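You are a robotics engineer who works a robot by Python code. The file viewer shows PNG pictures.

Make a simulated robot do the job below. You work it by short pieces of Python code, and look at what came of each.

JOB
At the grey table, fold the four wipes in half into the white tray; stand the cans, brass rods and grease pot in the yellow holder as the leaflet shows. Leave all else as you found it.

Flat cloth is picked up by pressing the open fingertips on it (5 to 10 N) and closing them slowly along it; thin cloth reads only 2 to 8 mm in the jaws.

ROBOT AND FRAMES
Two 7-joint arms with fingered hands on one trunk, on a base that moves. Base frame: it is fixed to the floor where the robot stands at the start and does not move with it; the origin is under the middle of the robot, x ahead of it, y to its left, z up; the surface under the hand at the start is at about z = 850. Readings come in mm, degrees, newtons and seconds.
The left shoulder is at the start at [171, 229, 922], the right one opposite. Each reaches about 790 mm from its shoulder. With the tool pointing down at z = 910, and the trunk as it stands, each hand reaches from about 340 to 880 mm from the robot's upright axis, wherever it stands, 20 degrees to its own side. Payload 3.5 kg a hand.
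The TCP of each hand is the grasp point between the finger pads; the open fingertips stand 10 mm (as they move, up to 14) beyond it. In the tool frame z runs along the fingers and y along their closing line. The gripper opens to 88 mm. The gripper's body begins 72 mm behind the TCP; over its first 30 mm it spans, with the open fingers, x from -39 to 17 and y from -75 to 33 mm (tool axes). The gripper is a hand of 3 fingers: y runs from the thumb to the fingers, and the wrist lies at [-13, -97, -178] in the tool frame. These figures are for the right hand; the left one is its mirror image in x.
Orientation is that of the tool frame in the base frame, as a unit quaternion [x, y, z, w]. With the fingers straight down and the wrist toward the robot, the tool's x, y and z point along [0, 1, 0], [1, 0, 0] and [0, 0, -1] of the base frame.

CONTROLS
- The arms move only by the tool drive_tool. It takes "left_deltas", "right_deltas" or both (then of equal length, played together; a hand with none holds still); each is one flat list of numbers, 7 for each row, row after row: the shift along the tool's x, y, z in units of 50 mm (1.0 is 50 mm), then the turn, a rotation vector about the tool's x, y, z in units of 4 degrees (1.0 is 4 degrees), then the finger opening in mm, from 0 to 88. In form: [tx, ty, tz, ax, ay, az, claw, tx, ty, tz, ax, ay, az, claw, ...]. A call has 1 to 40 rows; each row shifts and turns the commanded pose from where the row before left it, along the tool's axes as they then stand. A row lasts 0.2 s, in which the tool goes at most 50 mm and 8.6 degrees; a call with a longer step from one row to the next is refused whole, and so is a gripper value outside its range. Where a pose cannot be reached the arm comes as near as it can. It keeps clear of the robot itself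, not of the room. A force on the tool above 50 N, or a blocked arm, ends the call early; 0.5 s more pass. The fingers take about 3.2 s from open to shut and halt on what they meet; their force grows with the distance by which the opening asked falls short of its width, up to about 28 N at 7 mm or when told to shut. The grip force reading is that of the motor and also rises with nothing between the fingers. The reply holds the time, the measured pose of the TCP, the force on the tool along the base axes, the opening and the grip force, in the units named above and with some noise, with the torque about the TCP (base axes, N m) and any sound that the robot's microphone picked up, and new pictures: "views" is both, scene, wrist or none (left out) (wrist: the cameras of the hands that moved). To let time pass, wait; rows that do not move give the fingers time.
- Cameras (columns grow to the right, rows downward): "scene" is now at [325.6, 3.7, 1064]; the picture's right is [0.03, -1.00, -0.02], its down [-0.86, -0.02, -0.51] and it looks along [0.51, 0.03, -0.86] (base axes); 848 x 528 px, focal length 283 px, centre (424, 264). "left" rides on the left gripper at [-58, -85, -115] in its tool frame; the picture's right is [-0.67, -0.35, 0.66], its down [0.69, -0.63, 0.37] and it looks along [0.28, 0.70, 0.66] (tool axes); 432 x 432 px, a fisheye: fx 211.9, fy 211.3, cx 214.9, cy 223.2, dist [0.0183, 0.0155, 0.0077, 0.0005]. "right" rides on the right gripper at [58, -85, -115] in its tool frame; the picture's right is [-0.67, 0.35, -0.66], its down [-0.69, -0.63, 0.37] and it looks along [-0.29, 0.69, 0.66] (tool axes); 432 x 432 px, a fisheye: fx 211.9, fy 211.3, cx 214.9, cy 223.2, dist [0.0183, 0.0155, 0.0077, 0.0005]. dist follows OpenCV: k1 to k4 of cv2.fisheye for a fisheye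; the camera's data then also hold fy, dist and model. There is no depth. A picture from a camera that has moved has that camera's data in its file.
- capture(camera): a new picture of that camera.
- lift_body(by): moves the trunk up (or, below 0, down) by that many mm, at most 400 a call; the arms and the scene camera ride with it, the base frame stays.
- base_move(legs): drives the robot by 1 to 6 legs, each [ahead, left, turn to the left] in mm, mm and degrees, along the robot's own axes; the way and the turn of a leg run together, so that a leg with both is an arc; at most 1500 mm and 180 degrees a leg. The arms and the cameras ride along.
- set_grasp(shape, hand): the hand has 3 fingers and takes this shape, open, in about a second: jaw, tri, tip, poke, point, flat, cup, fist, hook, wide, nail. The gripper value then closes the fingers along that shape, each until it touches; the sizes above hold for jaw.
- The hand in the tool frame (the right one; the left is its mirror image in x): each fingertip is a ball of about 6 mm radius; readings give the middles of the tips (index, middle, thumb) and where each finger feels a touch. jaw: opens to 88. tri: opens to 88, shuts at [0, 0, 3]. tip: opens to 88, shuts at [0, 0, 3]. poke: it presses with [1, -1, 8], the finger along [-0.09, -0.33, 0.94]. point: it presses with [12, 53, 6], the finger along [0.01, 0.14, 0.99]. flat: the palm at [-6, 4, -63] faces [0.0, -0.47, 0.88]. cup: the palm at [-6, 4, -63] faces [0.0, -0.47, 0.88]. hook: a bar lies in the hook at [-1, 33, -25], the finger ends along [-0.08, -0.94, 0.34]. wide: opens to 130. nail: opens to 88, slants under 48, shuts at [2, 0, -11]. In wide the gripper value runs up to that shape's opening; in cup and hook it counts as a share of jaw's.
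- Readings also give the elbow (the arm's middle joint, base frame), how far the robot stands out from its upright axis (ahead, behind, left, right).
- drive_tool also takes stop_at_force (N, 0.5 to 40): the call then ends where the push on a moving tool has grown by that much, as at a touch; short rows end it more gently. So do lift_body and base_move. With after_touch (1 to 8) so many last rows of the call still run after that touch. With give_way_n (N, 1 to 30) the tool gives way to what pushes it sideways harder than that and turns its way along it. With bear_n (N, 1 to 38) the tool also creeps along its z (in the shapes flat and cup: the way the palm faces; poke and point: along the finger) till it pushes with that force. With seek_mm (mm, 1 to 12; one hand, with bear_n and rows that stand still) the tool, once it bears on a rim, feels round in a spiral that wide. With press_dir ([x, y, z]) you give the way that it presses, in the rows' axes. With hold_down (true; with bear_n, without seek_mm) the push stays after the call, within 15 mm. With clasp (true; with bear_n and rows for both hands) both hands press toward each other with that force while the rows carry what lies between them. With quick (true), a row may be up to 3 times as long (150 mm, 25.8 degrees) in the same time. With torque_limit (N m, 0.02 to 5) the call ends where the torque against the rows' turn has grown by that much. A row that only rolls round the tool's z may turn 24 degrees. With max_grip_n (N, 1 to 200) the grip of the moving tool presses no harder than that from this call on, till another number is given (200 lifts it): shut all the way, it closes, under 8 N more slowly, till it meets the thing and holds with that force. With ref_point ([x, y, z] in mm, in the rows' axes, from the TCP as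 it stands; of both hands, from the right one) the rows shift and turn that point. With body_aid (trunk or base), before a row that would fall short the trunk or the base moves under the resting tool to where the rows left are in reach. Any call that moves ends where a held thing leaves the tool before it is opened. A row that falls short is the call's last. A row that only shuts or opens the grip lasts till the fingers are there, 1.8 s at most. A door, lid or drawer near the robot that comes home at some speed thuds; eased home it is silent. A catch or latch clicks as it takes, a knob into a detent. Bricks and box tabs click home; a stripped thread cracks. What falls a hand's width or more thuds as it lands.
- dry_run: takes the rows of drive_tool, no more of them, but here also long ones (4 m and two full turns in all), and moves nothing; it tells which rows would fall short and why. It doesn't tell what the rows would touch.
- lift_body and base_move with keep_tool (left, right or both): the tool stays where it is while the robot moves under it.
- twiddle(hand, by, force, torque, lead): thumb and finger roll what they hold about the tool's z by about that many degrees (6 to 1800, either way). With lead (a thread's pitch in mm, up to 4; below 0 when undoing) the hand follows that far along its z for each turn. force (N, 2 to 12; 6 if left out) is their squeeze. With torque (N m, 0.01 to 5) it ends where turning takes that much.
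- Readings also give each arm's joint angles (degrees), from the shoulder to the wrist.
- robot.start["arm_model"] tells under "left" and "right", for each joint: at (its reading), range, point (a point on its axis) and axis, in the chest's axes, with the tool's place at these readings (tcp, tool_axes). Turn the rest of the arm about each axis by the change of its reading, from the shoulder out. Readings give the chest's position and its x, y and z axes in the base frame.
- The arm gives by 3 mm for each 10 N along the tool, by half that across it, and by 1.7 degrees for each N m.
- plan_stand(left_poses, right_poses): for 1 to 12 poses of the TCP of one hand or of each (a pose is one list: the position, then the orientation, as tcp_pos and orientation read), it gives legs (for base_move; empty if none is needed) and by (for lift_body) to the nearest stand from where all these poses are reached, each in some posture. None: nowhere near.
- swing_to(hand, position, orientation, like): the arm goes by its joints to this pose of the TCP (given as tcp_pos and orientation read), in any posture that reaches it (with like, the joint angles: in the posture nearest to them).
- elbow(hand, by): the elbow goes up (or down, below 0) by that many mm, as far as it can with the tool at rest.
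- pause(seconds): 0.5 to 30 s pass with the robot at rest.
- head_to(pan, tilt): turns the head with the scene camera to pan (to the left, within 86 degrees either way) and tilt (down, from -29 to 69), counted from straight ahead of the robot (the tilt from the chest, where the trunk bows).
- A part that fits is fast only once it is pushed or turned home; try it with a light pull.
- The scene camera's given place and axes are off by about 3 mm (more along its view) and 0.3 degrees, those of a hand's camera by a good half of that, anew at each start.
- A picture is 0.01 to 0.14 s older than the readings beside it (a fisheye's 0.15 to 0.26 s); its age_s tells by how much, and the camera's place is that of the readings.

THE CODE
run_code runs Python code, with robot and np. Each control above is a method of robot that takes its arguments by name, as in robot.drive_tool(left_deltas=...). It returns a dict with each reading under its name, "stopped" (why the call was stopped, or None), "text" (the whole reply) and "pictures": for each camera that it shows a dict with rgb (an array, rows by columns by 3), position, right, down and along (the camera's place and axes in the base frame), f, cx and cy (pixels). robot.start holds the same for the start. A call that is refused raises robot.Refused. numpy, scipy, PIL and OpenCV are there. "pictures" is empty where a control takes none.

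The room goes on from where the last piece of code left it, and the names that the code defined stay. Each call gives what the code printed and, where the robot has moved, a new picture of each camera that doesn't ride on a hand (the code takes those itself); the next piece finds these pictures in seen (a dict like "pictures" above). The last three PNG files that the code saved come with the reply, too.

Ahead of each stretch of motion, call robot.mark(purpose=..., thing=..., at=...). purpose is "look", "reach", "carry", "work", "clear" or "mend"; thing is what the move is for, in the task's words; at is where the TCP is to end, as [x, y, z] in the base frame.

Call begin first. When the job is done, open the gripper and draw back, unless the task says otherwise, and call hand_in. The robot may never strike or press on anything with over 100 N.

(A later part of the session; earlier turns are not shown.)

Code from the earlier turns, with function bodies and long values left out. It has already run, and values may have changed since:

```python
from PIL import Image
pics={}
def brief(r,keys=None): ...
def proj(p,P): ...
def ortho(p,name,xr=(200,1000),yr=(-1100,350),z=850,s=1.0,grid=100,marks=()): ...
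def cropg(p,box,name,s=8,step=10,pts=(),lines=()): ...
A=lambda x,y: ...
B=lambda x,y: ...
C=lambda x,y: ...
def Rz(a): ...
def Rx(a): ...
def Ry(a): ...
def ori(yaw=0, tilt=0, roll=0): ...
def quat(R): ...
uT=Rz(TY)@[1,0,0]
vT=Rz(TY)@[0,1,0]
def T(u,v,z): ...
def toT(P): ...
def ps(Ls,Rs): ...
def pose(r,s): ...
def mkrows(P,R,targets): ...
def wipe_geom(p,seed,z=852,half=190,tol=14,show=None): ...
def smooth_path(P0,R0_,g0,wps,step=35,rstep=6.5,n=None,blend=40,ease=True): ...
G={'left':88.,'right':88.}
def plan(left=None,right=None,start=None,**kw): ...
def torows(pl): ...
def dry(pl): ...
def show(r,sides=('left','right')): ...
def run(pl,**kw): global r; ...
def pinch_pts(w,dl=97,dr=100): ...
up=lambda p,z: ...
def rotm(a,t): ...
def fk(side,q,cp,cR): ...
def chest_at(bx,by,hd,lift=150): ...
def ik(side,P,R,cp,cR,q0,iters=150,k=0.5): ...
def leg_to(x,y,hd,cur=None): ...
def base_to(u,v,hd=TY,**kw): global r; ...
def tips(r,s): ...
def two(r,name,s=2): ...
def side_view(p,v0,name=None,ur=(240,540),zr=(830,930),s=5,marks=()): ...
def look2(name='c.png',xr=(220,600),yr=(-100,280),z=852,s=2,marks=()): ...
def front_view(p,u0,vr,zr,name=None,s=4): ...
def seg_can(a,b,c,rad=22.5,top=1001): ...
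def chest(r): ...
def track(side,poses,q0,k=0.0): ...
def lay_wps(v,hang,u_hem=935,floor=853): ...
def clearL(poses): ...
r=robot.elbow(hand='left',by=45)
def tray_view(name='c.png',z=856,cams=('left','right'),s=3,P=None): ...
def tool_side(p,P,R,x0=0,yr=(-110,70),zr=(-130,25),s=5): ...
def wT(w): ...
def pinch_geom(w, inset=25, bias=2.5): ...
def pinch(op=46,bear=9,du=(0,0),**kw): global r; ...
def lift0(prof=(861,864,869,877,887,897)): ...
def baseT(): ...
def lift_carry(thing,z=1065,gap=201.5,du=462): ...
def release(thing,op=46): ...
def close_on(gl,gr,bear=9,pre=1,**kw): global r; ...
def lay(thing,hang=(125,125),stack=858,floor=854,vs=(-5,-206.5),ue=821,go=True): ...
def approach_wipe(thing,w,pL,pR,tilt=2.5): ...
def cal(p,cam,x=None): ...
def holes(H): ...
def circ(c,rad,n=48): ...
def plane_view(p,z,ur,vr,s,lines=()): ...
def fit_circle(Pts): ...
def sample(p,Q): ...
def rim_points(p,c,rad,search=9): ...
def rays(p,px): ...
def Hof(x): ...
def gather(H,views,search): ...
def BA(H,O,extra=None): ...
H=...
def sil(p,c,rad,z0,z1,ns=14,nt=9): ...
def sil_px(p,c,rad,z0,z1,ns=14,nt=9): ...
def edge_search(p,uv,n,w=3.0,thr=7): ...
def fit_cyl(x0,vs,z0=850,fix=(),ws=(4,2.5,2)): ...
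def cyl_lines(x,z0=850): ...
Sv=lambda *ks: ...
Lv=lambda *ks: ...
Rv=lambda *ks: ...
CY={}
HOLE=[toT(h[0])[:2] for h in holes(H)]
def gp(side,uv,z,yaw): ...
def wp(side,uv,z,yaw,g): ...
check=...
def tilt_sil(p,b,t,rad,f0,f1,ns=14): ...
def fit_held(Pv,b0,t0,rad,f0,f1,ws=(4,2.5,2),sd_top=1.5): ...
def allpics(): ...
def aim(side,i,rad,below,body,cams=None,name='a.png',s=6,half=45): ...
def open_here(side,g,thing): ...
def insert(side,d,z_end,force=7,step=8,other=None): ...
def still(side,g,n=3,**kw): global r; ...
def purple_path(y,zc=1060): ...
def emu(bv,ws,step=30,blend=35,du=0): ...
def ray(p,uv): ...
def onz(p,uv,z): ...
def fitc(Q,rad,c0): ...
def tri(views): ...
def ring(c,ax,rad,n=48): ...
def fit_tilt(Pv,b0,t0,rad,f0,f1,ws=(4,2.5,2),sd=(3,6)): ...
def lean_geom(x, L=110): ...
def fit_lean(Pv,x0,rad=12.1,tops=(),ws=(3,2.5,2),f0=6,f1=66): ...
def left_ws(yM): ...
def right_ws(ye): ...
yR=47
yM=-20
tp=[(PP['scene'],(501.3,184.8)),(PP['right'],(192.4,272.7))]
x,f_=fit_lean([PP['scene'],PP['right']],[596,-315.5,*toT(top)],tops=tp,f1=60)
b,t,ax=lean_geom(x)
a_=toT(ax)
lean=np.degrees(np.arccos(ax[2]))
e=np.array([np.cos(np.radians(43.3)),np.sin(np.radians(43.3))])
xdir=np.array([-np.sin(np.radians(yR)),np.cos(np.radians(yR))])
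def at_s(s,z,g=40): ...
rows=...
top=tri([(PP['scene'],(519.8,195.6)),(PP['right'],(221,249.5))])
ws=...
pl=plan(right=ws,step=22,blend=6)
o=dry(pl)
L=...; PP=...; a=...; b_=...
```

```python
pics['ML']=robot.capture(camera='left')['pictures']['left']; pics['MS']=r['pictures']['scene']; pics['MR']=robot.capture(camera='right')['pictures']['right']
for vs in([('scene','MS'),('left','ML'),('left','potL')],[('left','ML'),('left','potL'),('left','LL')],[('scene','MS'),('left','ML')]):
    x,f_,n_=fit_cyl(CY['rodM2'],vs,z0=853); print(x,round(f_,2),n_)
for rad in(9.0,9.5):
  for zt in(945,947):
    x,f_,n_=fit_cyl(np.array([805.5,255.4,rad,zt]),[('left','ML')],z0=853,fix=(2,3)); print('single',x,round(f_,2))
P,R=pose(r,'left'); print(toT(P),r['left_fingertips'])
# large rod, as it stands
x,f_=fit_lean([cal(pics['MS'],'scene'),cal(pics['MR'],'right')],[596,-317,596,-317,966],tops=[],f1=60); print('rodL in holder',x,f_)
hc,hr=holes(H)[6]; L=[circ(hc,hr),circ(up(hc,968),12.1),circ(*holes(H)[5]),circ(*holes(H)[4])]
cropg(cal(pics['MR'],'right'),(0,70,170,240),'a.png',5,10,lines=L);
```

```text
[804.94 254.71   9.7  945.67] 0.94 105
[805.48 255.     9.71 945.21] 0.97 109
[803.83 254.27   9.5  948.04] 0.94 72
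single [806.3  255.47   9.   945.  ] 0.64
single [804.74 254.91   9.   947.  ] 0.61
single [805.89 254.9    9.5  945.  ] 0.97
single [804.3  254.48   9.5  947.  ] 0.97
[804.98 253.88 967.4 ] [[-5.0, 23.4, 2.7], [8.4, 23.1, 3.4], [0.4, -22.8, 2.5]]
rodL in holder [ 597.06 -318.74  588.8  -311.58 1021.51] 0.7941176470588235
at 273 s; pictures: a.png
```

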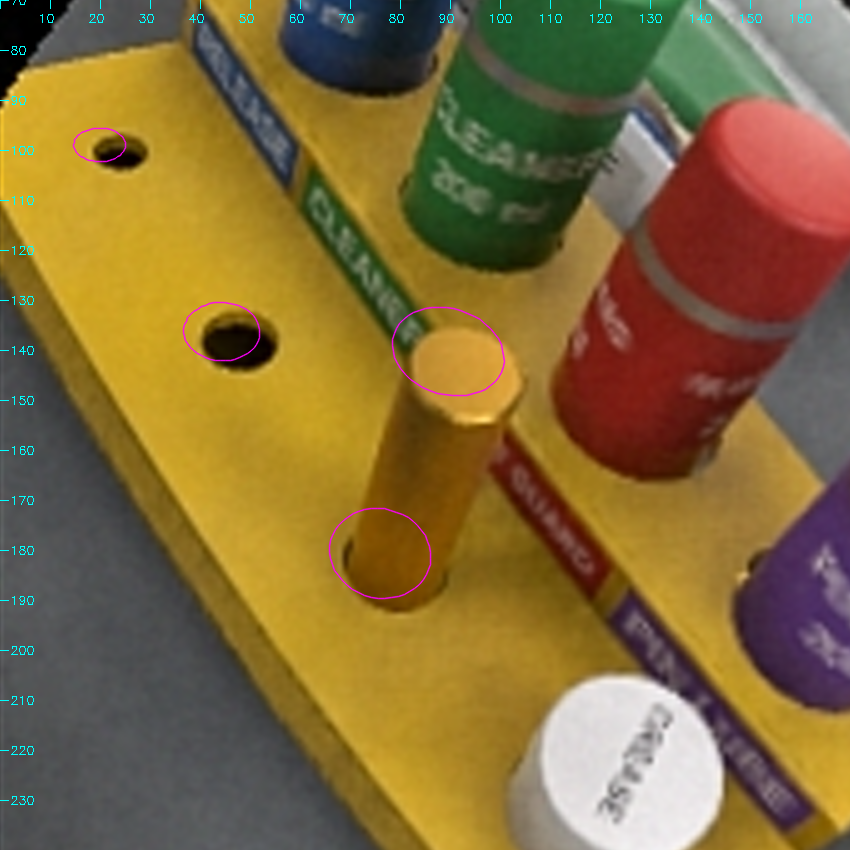

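```python
CY['rodM2']=np.array([805.2,254.8,9.6,946.]); Muv=CY['rodM2'][:2]+0.3*np.array([np.cos(np.radians(yM)),np.sin(np.radians(yM))])
pl=plan(left=[wp('left',Muv,953,yM,32),wp('left',Muv,931,yM,28)],step=14,blend=6); o=dry(pl)
if 'every row' in o['text']:
    robot.mark(purpose="reach",thing="medium brass rod",at=pl['left'][-1][0].tolist())
    run(pl); show(r,['left'])
    still('left',0,3,max_grip_n=10,views='both'); show(r,['left']); print(r['left_fingertips'])
    Image.fromarray(check('left','rodM2',z0=852)).save('a.png'); pics['Mgrip']=r['pictures']['left']
```

```text
DRY 5 rows: every row is in reach
t 274.4 stopped None base [101.9, -192.9, -6.1] chest [138.2, -196.1, 1092.0] travel [-172.0, 283.0]
  left [827.2 166.9 931.2] T [804.78 253.86 931.2 ] z-axis [ 0.   -0.01 -1.  ] F [1.1, -0.9, 2.2] open 28.3 grip 0.0 elbow [455.0, 223.0, 1106.0] q [82.9, 69.3, -64.6, 50.8, 124.2, -66.1, -6.4]
   left joints allow a turn about the tool's z of : [20.0, -110.0]
t 275.9 stopped None base [101.9, -192.9, -6.1] chest [138.0, -196.1, 1092.0] travel [-172.0, 283.0]
  left [826.6 167.6 931.6] T [804.11 254.49 931.6 ] z-axis [ 0.   -0.01 -1.  ] F [0.8, -0.6, 1.6] open 12.5 grip 7.3 elbow [454.0, 224.0, 1107.0] q [82.9, 69.5, -64.5, 51.0, 124.3, -66.1, -6.4]
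   left_mean force : [0.97, -0.63, 1.89]
   left_touch : [[-3.5, 10.5, 3.6], [6.7, 7.8, 3.6], [0.5, -9.3, 3.4]]
   right_mean force : [1.49, -0.24, 0.28]
   left joints allow a turn about the tool's z of : [20.0, -110.0]
[[-5.1, 12.9, 3.8], [8.9, 11.4, 4.7], [-1.6, -14.3, 3.0]]
at 276 s; pictures: scene, a.png
```

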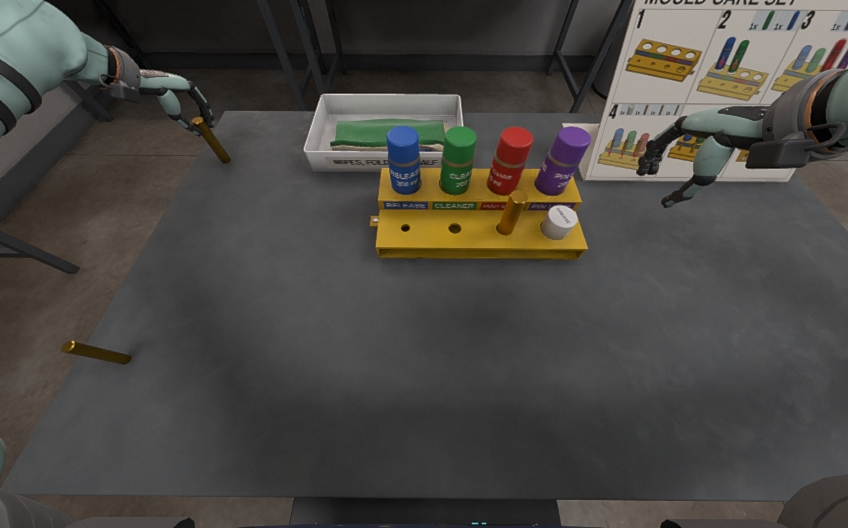

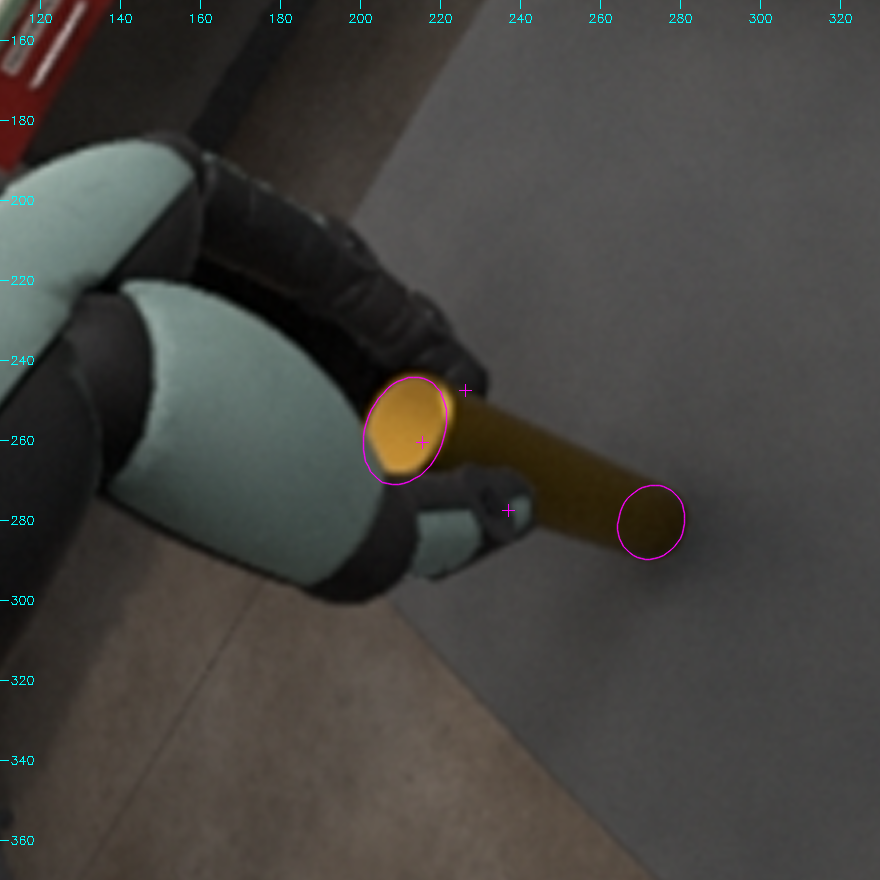

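```python
P,R=pose(r,'left'); belowM=P[2]-852; print(belowM)
y=-72
ws=[(up(P,946),R,0),wp('left',(792,240),985,-22,0),wp('left',(700,135),994,-38,0),wp('left',(610,20),994,-56,0),wp('left',(578,-110),990,-70,0),wp('left',(592,-222),982,y,0),wp('left',HOLE[5],974,y,0)]
pl=plan(left=ws,step=28,blend=30); o=dry(pl)
o2=dry(plan(left=ws+[wp('left',HOLE[5],930,y,0)],step=28,blend=30))
if 'every row' in o['text'] and 'every row' in o2['text']:
    robot.mark(purpose="carry",thing="medium brass rod",at=gp('left',HOLE[5],937,y)[0].tolist())
    run(pl,views='both'); show(r,['left']); print(r['left_fingertips'])
    PP={c:cal(robot.capture(camera=c)['pictures'][c],c) for c in('scene','left','right')}
    hc,hr=holes(H)[5]; ims=[]
    for c,hf in(('scene',15),('left',20),('right',15)):
        u,v=proj(PP[c],hc); s=600//(2*hf); ims.append(cropg(PP[c],(int(u)-hf,int(v)-hf,int(u)+hf,int(v)+hf),None,s,4))
    Image.fromarray(np.hstack(ims)).save('a.png')
    cropg(PP['left'],(150,190,330,330),'b.png',6,10);
```

```text
79.60000000000002
DRY 24 rows: every row is in reach
DRY 26 rows: every row is in reach
t 281.8 stopped None base [101.9, -192.9, -6.1] chest [138.1, -197.4, 1092.4] travel [-172.0, 283.0]
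  left [ 569.5 -293.5  972.4] T [ 597.46 -231.32  972.4 ] z-axis [-0.  0. -1.] F [-0.1, 0.2, -1.4] open 13.4 grip 10.4 elbow [516.0, 89.0, 1136.0] q [100.5, 44.4, -69.8, 104.0, 107.7, -66.1, 29.7]
   left_touch : [[-2.8, 10.2, 2.7], [7.5, 8.1, 2.4], [0.0, -9.3, 2.3]]
   left joints allow a turn about the tool's z of : [80.0, -130.0]
[[-5.1, 12.9, 3.8], [10.2, 10.8, 2.7], [-0.5, -12.7, 1.7]]
at 282 s; pictures: scene, a.png, b.png
```

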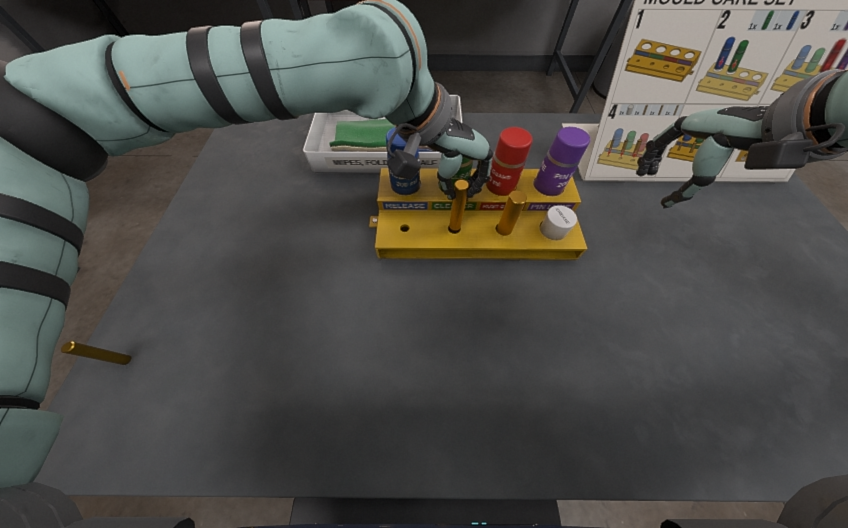

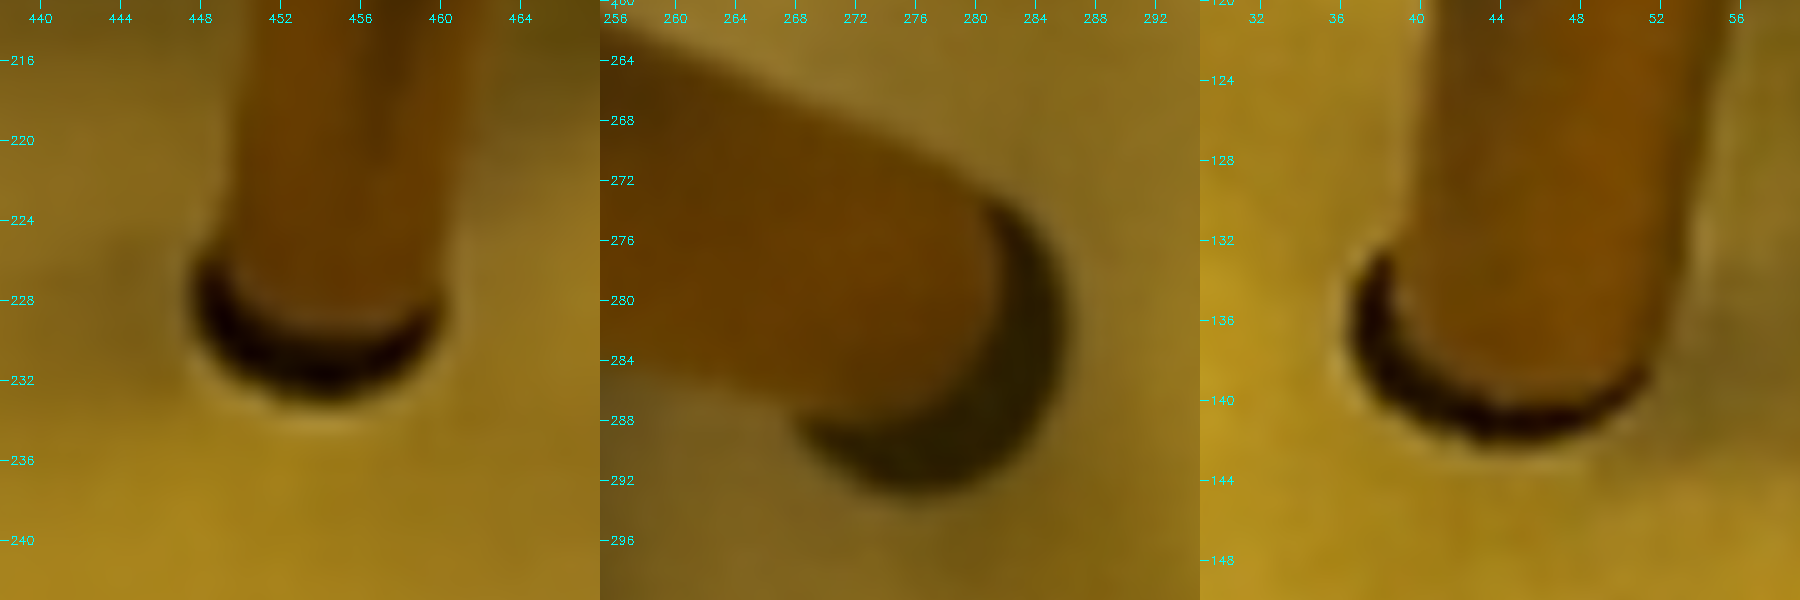

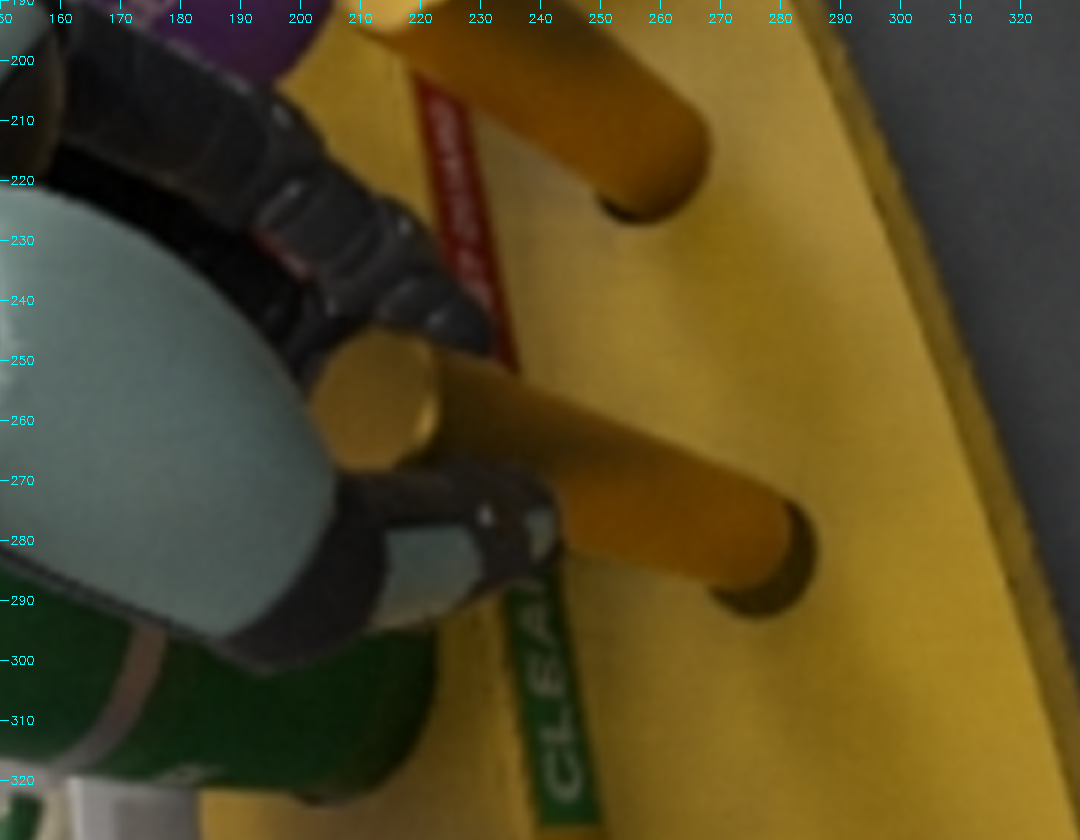

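```python
O={'left':([(280.5,273.5),(281.7,276.5),(281.6,280),(280.3,283.5),(278,286.7),(274.5,288.4),(271,288.4),(268,287.3)],[(282.5,273.8),(285.2,277.5),(286.3,281.5),(285.5,286),(283,290),(279.5,292.2),(275.5,292.8),(271.5,291.6),(268.3,289)]),
'scene':([(449.5,226),(450.5,228),(452.5,229.4),(455,229.9),(457.5,229.3),(459.5,227.6)],[(447.7,227),(448.2,229.7),(450.3,231.9),(454,233.1),(457.5,232.2),(459.7,230)]),
'right':([(38.8,134),(39.5,137),(41.7,139.2),(45,140.2),(48.5,139.8),(51,138.2)],[(37.5,133.2),(36.5,136),(37.6,139),(40.8,141.3),(45,142.2),(49,141.2),(51.3,139.3)])}
def offsets(O,i,rf,rh,zs):
    for zf in zs:
        out=[]
        for c,(ft,rm) in O.items():
            h=fitc(onz(PP[c],rm,888.4),rh,HOLE[i]); f=fitc(onz(PP[c],ft,zf),rf,HOLE[i]); out.append((c,np.round(h[0]-f[0],2),float(f[1]),float(h[1])))
        D=np.array([o[1] for o in out]); print(zf,out,'mean',D.mean(0),'spread',round(D.std(0).sum(),2))
offsets(O,5,9.2,11.1,(891,892,893,894,895,896))
for c,(ft,rm) in O.items(): print(c,fit_circle(onz(PP[c],rm,888.4)),fit_circle(onz(PP[c],ft,893.5)))
```

```text
891 [('left', array([-1.22,  3.03]), 0.31, 0.18), ('scene', array([-2.73,  1.18]), 0.1, 0.22), ('right', array([-0.72,  1.15]), 0.19, 0.12)] mean [-1.56  1.79] spread 1.73
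892 [('left', array([-0.83,  2.76]), 0.29, 0.18), ('scene', array([-1.98,  1.05]), 0.1, 0.22), ('right', array([-0.25,  1.88]), 0.18, 0.12)] mean [-1.02  1.9 ] spread 1.42
893 [('left', array([-0.44,  2.49]), 0.27, 0.18), ('scene', array([-1.24,  0.92]), 0.11, 0.22), ('right', array([0.22, 2.61]), 0.17, 0.12)] mean [-0.49  2.01] spread 1.37
894 [('left', array([-0.05,  2.22]), 0.25, 0.18), ('scene', array([-0.5 ,  0.79]), 0.12, 0.22), ('right', array([0.7 , 3.34]), 0.15, 0.12)] mean [0.05 2.12] spread 1.54
895 [('left', array([0.34, 1.95]), 0.23, 0.18), ('scene', array([0.24, 0.66]), 0.13, 0.22), ('right', array([1.17, 4.07]), 0.14, 0.12)] mean [0.58 2.23] spread 1.82
896 [('left', array([0.73, 1.68]), 0.21, 0.18), ('scene', array([0.98, 0.53]), 0.13, 0.22), ('right', array([1.64, 4.8 ]), 0.13, 0.12)] mean [1.12 2.34] spread 2.19
left (array([ 596.55, -229.13]), np.float64(10.9699394621416)) (array([ 597.22, -232.31]), np.float64(9.802324728112946))
scene (array([ 596.77, -231.12]), np.float64(10.641327285427456)) (array([ 597.85, -232.08]), np.float64(8.902846925618718))
right (array([ 596.63, -232.59]), np.float64(11.26712771240413)) (array([ 596.32, -235.41]), np.float64(9.533299491439738))
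at 282 s; pictures: none, as the robot has not moved
```

```python
def insert2(side,d,z_rim,z_end,force=6):
    P,R=pose(r,side); P1=P+d[0]*uT+d[1]*vT
    zs=[P[2],P[2]-0.5]+list(np.arange(P[2]-2.5,z_rim-5,-2.5)); zs+=list(np.arange(zs[-1]-5,z_end+9,-5)); zs+=list(np.arange(zs[-1]-3,z_end-1,-3))
    run({side:[(up(P1,z),R,0) for z in zs]},stop_at_force=force,views='both'); show(r,[side]); print(r[side+'_fingertips'],np.round(zs))
insert2('left',(-0.5,1.9),968,932)
PP=allpics(); cropg(PP['left'],(150,190,330,330),'b.png',6,10);
```

```text
t 285.3 stopped stopped in row 13 (left hand): the force on the tool changed by as much as was asked; the commanded pose now lies on the row's line, as far along as the tool got base [101.9, -192.9, -6.1] chest [137.8, -197.4, 1092.4] travel [-173.0, 282.0]
  left [ 568.6 -291.1  936.9] T [ 596.31 -229.03  936.9 ] z-axis [-0.  0. -1.] F [-0.6, 0.4, 0.6] open 13.9 grip 10.3 elbow [517.0, 92.0, 1114.0] q [96.5, 43.8, -71.3, 105.1, 102.1, -63.4, 29.6]
   left_touch : [[-3.3, 10.1, 2.8], [8.3, 8.2, 2.9], [0.1, -8.8, 2.6]]
   left joints allow a turn about the tool's z of : [90.0, -120.0]
   stopped in row 13 (left hand) : the force on the tool changed by as much as was asked; the commanded pose now lies on the row's line, as far along as the tool got
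[[-5.1, 12.9, 3.8], [10.2, 10.8, 2.7], [-0.5, -12.7, 1.7]] [972. 972. 970. 967. 965. 960. 955. 950. 945. 942. 939. 936. 933.]
at 285 s; pictures: scene, b.png
```

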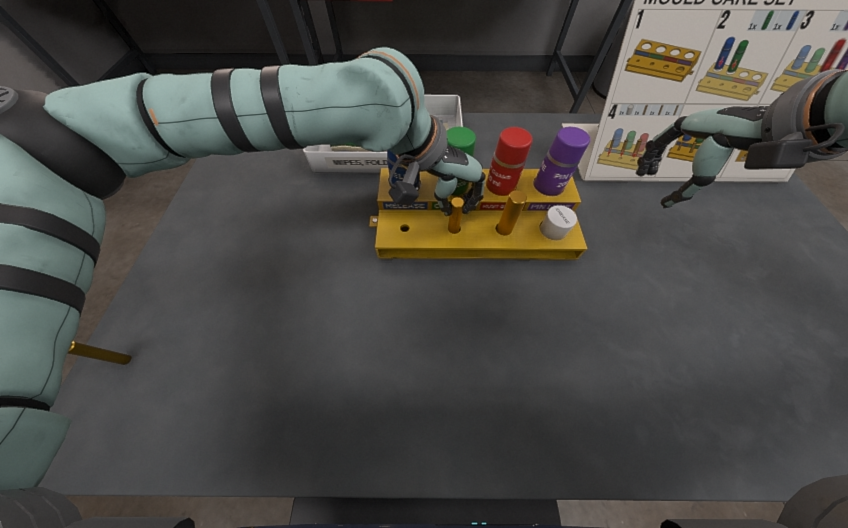

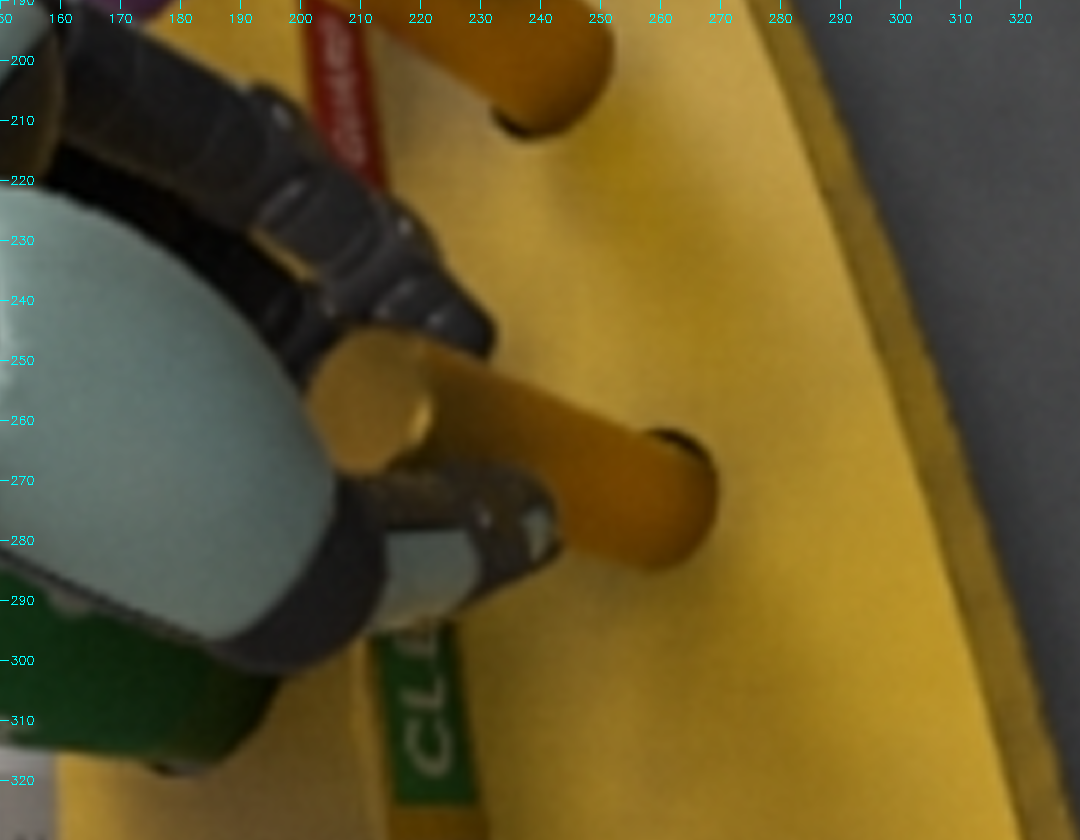

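```python
P,R=pose(r,'left'); Suv=CY['rodS'][:2]; yS=-72
ws=[(up(P,972),R,28),wp('left',(575,-170),988,-72,28),wp('left',(470,60),988,-72,28),wp('left',(390,240),972,yS,28),wp('left',Suv,953,yS,28)]
G0=dict(G); G['left']=28
pl=plan(left=ws,step=32,blend=20); o=dry(pl); o2=dry(plan(left=ws+[wp('left',Suv,917,yS,24)],step=32,blend=20)); G.update(G0)
for a in pl['left'][:5]: print(np.round(toT(a[0]),1))
if 'every row' in o['text'] and 'every row' in o2['text']:
    open_here('left',28,"medium brass rod"); show(r,['left'])
    pl=plan(left=ws,step=32,blend=20)
    robot.mark(purpose="reach",thing="small brass rod",at=gp('left',Suv,918,yS)[0].tolist())
    run(pl,views='both'); show(r,['left'])
    Image.fromarray(check('left','rodS',z0=852)).save('a.png')
```

```text
DRY 20 rows: every row is in reach
DRY 22 rows: every row is in reach
[ 596.3 -229.   946.4]
[ 595.2 -226.2  967. ]
[ 586.3 -202.6  979.2]
[ 575.1 -173.8  986.2]
[ 562.4 -144.9  988. ]
t 286.5 stopped None base [101.9, -192.9, -6.1] chest [137.8, -197.4, 1092.4] travel [-173.0, 282.0]
  left [ 568.6 -291.   936.3] T [ 596.3  -228.93  936.3 ] z-axis [-0.  0. -1.] F [-0.4, 0.4, 0.5] open 26.9 grip 0.1 elbow [517.0, 92.0, 1114.0] q [96.4, 43.8, -71.3, 105.1, 102.0, -63.3, 29.6]
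   left_mean force : [-0.46, 0.28, 1.07]
   right_mean force : [1.92, 0.54, 0.44]
   left joints allow a turn about the tool's z of : [90.0, -120.0]
t 291.5 stopped None base [101.9, -192.9, -6.1] chest [136.0, -195.7, 1093.2] travel [-173.0, 282.0]
  left [409.6 209.6 953.5] T [385.01 251.94 953.5 ] z-axis [-0.  0. -1.] F [-0.5, 2.0, -0.1] open 26.4 grip 0.0 elbow [116.0, 304.0, 1177.0] q [101.5, 142.2, -101.7, 123.0, 162.6, -85.4, -57.7]
   left joints allow a turn about the tool's z of : [10.0, -10.0]
at 292 s; pictures: scene, a.png
```

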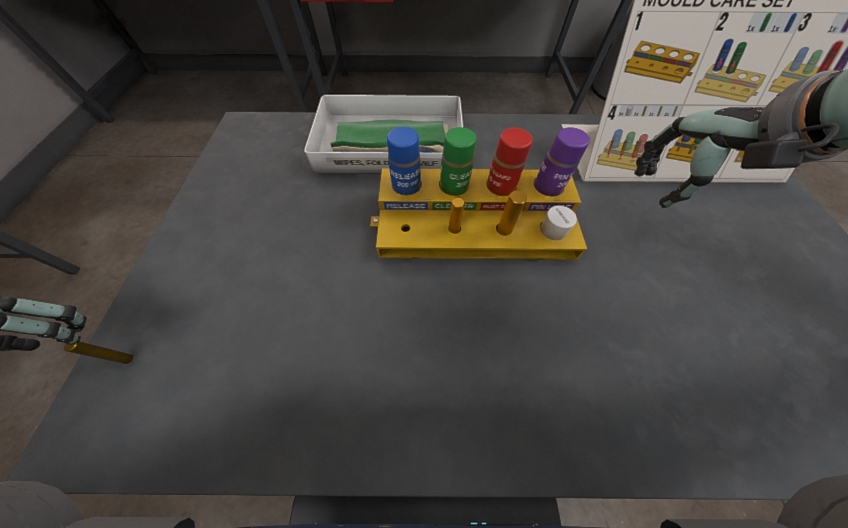

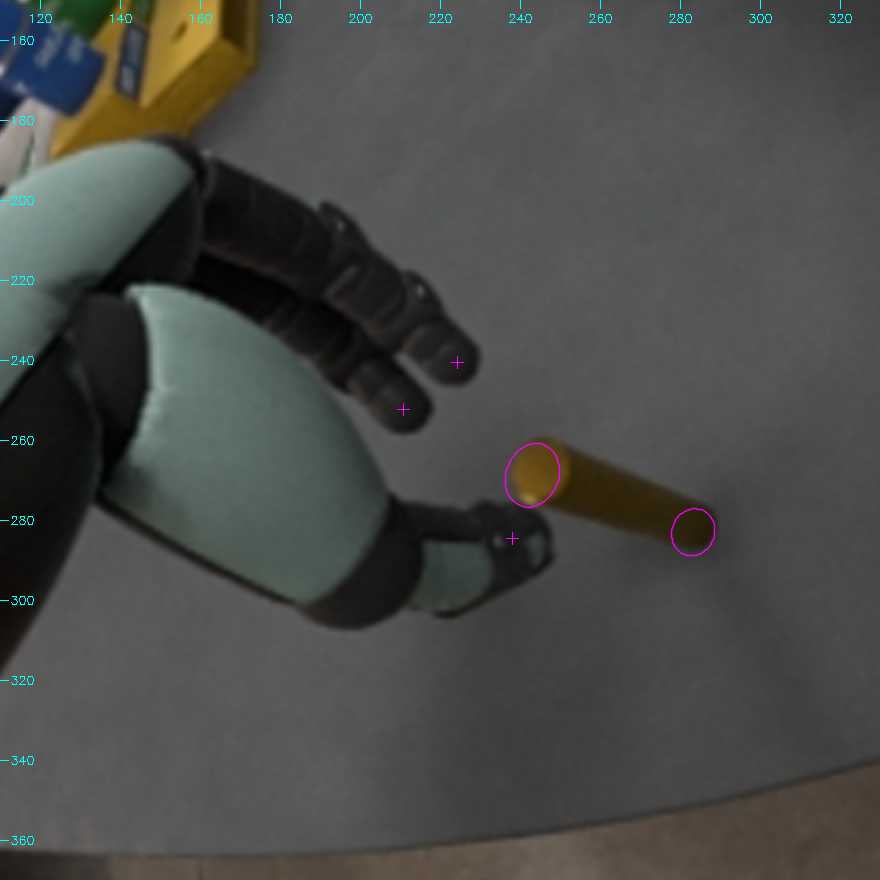

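```python
pics['SL']=robot.capture(camera='left')['pictures']['left']; pics['SS']=r['pictures']['scene']
x,f_,n_=fit_cyl(CY['rodS'],[('scene','SS'),('left','SL')],z0=853); print(x,round(f_,2),n_)
for zt in(930.2,931.5):
    x1,f_,n_=fit_cyl(np.array([383.5,251.5,6.55,zt]),[('left','SL')],z0=853,fix=(2,3)); print('single',x1,round(f_,2))
ims=[]
for c,k in [('scene','SS'),('left','SL')]:
    p=cal(pics[k],c); u,v=proj(p,T(x[0],x[1],(850+x[3])/2)); hf=40
    ims.append(cropg(p,(int(u)-hf,int(v)-hf,int(u)+hf,int(v)+hf),None,9,0,lines=cyl_lines(x,852)))
Image.fromarray(np.hstack(ims)).save('a.png'); XS=x; print(r['left_fingertips'])
```

```text
[383.6  250.32   6.66 933.21] 0.92 65
single [383.58 250.29   6.55 930.2 ] 0.97
single [382.79 250.95   6.55 931.5 ] 0.95
[[-6.2, 20.0, 4.5], [9.1, 20.2, 3.6], [0.0, -19.5, 2.6]]
at 292 s; pictures: a.png
```

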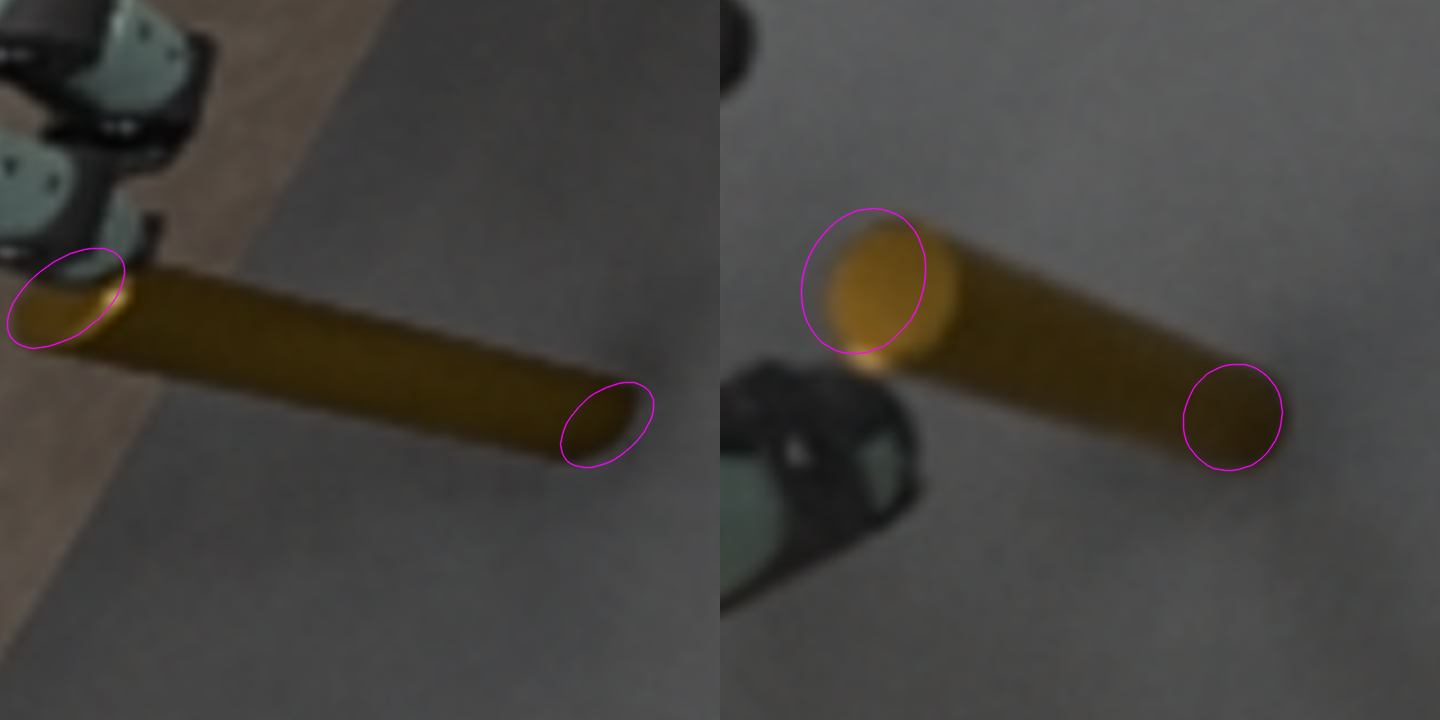

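```python
CY['rodS2']=np.array([383.3,250.6,6.5,930.6]); Suv=CY['rodS2'][:2]
pl=plan(left=[wp('left',Suv,940,yS,26),wp('left',Suv,917,yS,22)],step=12,blend=6); o=dry(pl)
if 'every row' in o['text']:
    run(pl); show(r,['left'])
    still('left',0,4,max_grip_n=8,views='both'); show(r,['left']); print(r['left_fingertips'])
    Image.fromarray(check('left','rodS2',z0=852)).save('a.png'); pics['Sgrip']=r['pictures']['left']
```

```text
DRY 6 rows: every row is in reach
t 293.2 stopped None base [101.9, -192.9, -6.1] chest [135.9, -195.7, 1093.2] travel [-173.0, 282.0]
  left [406.5 207.9 916.9] T [382.11 249.92 916.9 ] z-axis [-0. -0. -1.] F [1.4, 1.0, 1.3] open 21.6 grip 0.1 elbow [121.0, 306.0, 1174.0] q [101.7, 141.3, -109.2, 123.9, 157.3, -78.3, -63.7]
   left joints allow a turn about the tool's z of : [30.0, -20.0]
t 295.0 stopped None base [101.9, -192.9, -6.1] chest [136.0, -195.6, 1093.2] travel [-173.0, 282.0]
  left [406.5 207.9 917. ] T [382.11 249.92 917.  ] z-axis [-0. -0. -1.] F [1.4, 0.9, 1.9] open 4.8 grip 6.6 elbow [121.0, 306.0, 1174.0] q [101.7, 141.3, -109.2, 123.9, 157.3, -78.3, -63.7]
   left_mean force : [1.33, 1.05, 1.82]
   left_touch : [[-0.8, 2.9, 3.1], [7.7, 5.9, 4.1], [0.4, -6.6, 2.9]]
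   right_mean force : [1.21, 0.03, -0.96]
   left joints allow a turn about the tool's z of : [30.0, -20.0]
[[-4.7, 5.0, 2.3], [9.8, 8.8, 4.0], [-1.4, -10.2, 1.2]]
at 295 s; pictures: scene, a.png
```

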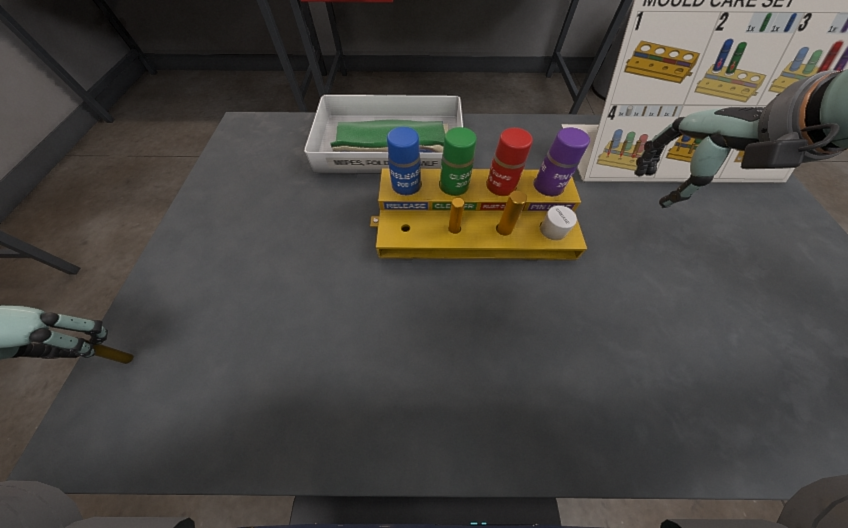

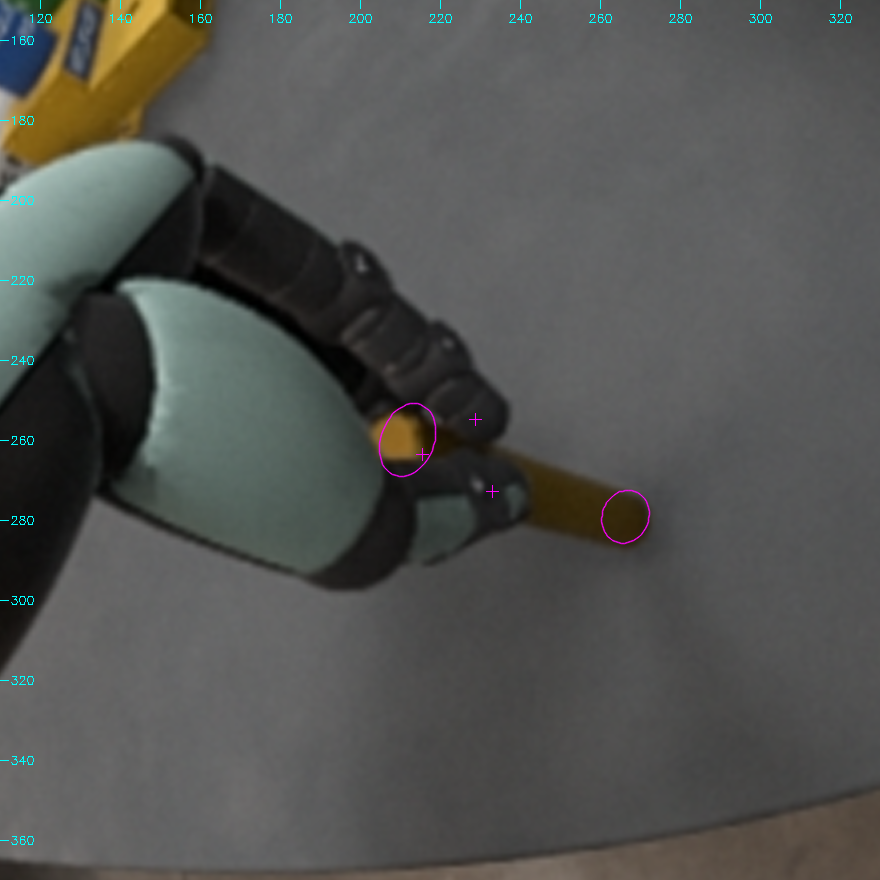

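```python
p0=robot.capture(camera='left')['pictures']['left']
r=robot.pause(seconds=1.5); show(r,['left']); print(r['left_fingertips'])
p1=robot.capture(camera='left')['pictures']['left']
Image.fromarray(np.hstack([cropg(p,(190,235,280,295),None,9,10) for p in(p0,p1)])).save('a.png')
```

```text
t 296.5 stopped None base [101.9, -192.9, -6.1] chest [136.0, -195.6, 1093.2] travel [-173.0, 282.0]
  left [406.6 207.8 916.8] T [382.22 249.83 916.8 ] z-axis [-0. -0. -1.] F [1.4, 1.0, 1.9] open 5.3 grip 7.7 elbow [121.0, 306.0, 1174.0] q [101.7, 141.3, -109.3, 123.9, 157.3, -78.3, -63.7]
   left_mean force : [1.31, 0.93, 1.92]
   left_touch : [[-1.1, 1.9, 2.7], [7.9, 6.1, 4.2], [2.0, -6.1, 1.8]]
   right_mean force : [1.17, 0.04, -0.95]
[[-4.6, 4.1, 3.2], [9.0, 10.0, 4.6], [-0.1, -9.8, 1.8]]
at 297 s; pictures: scene, a.png
```

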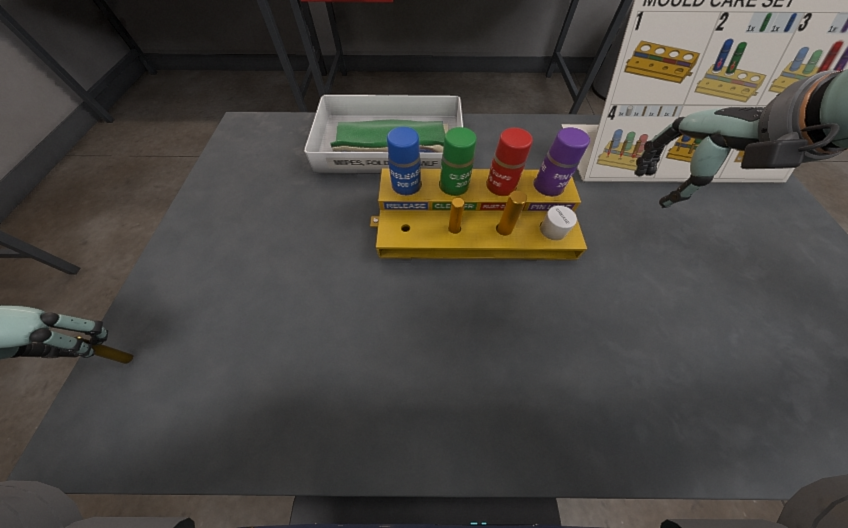

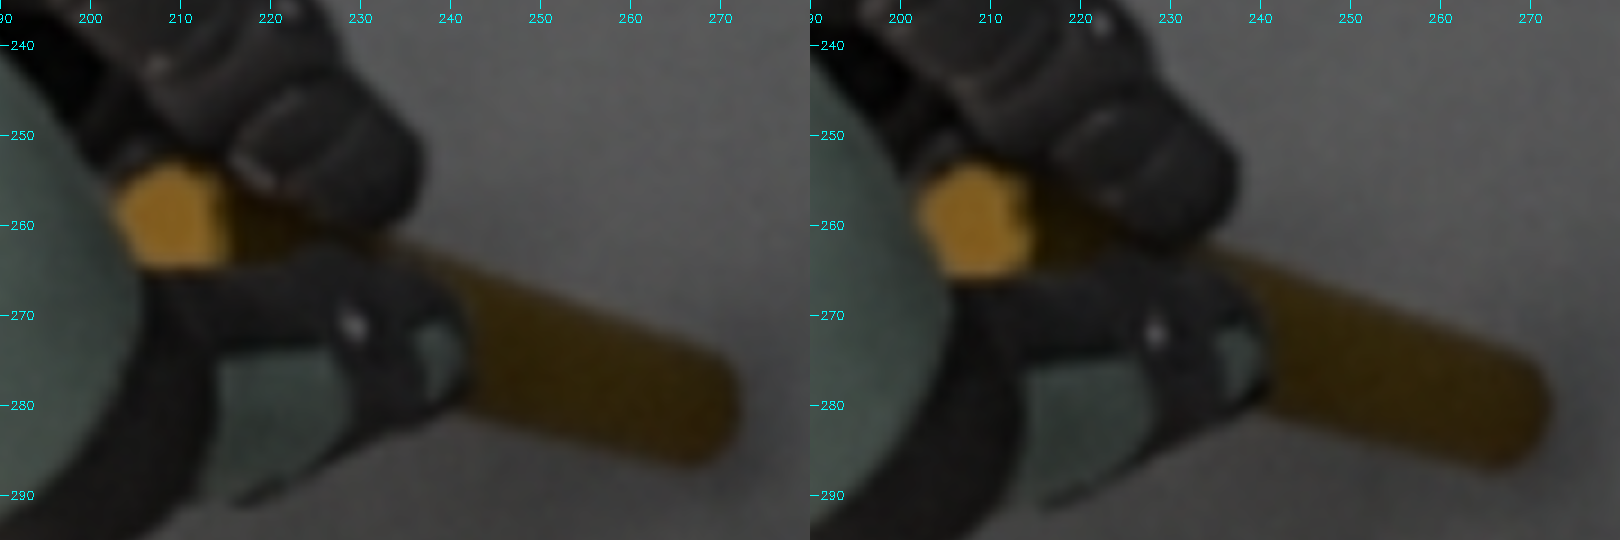

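```python
r=robot.pause(seconds=1.5); show(r,['left']); print(r['left_fingertips'])
p2=robot.capture(camera='left')['pictures']['left']
Image.fromarray(np.hstack([cropg(p,(190,235,280,295),None,9,10) for p in(p1,p2)])).save('a.png')
def blob(p):
    a=p['rgb'][248:272,198:220].astype(float); w=np.clip((a[...,0]-a[...,2])-60,0,None); yy,xx=np.mgrid[248:272,198:220]; return (w*xx).sum()/w.sum(),(w*yy).sum()/w.sum()
print([np.round(blob(p),2) for p in(pics['Sgrip'],p0,p1,p2)])
```

```text
t 298.0 stopped None base [101.9, -192.9, -6.1] chest [136.0, -195.6, 1093.2] travel [-173.0, 282.0]
  left [406.5 207.9 916.8] T [382.11 249.92 916.8 ] z-axis [-0. -0. -1.] F [1.3, 1.0, 1.9] open 5.0 grip 7.7 elbow [121.0, 306.0, 1174.0] q [101.7, 141.3, -109.3, 123.9, 157.3, -78.3, -63.7]
   left_mean force : [1.32, 0.9, 1.92]
   left_touch : [[-0.7, 1.9, 3.5], [7.2, 5.8, 2.9], [2.4, -5.8, 1.9]]
   right_mean force : [1.13, 0.04, -0.95]
[[-5.2, 2.9, 3.5], [9.0, 10.0, 4.6], [-0.1, -9.8, 1.8]]
[array([209.17, 259.35]), array([209.14, 259.37]), array([208.53, 259.89]), array([208.57, 259.94])]
at 298 s; pictures: scene, a.png
```

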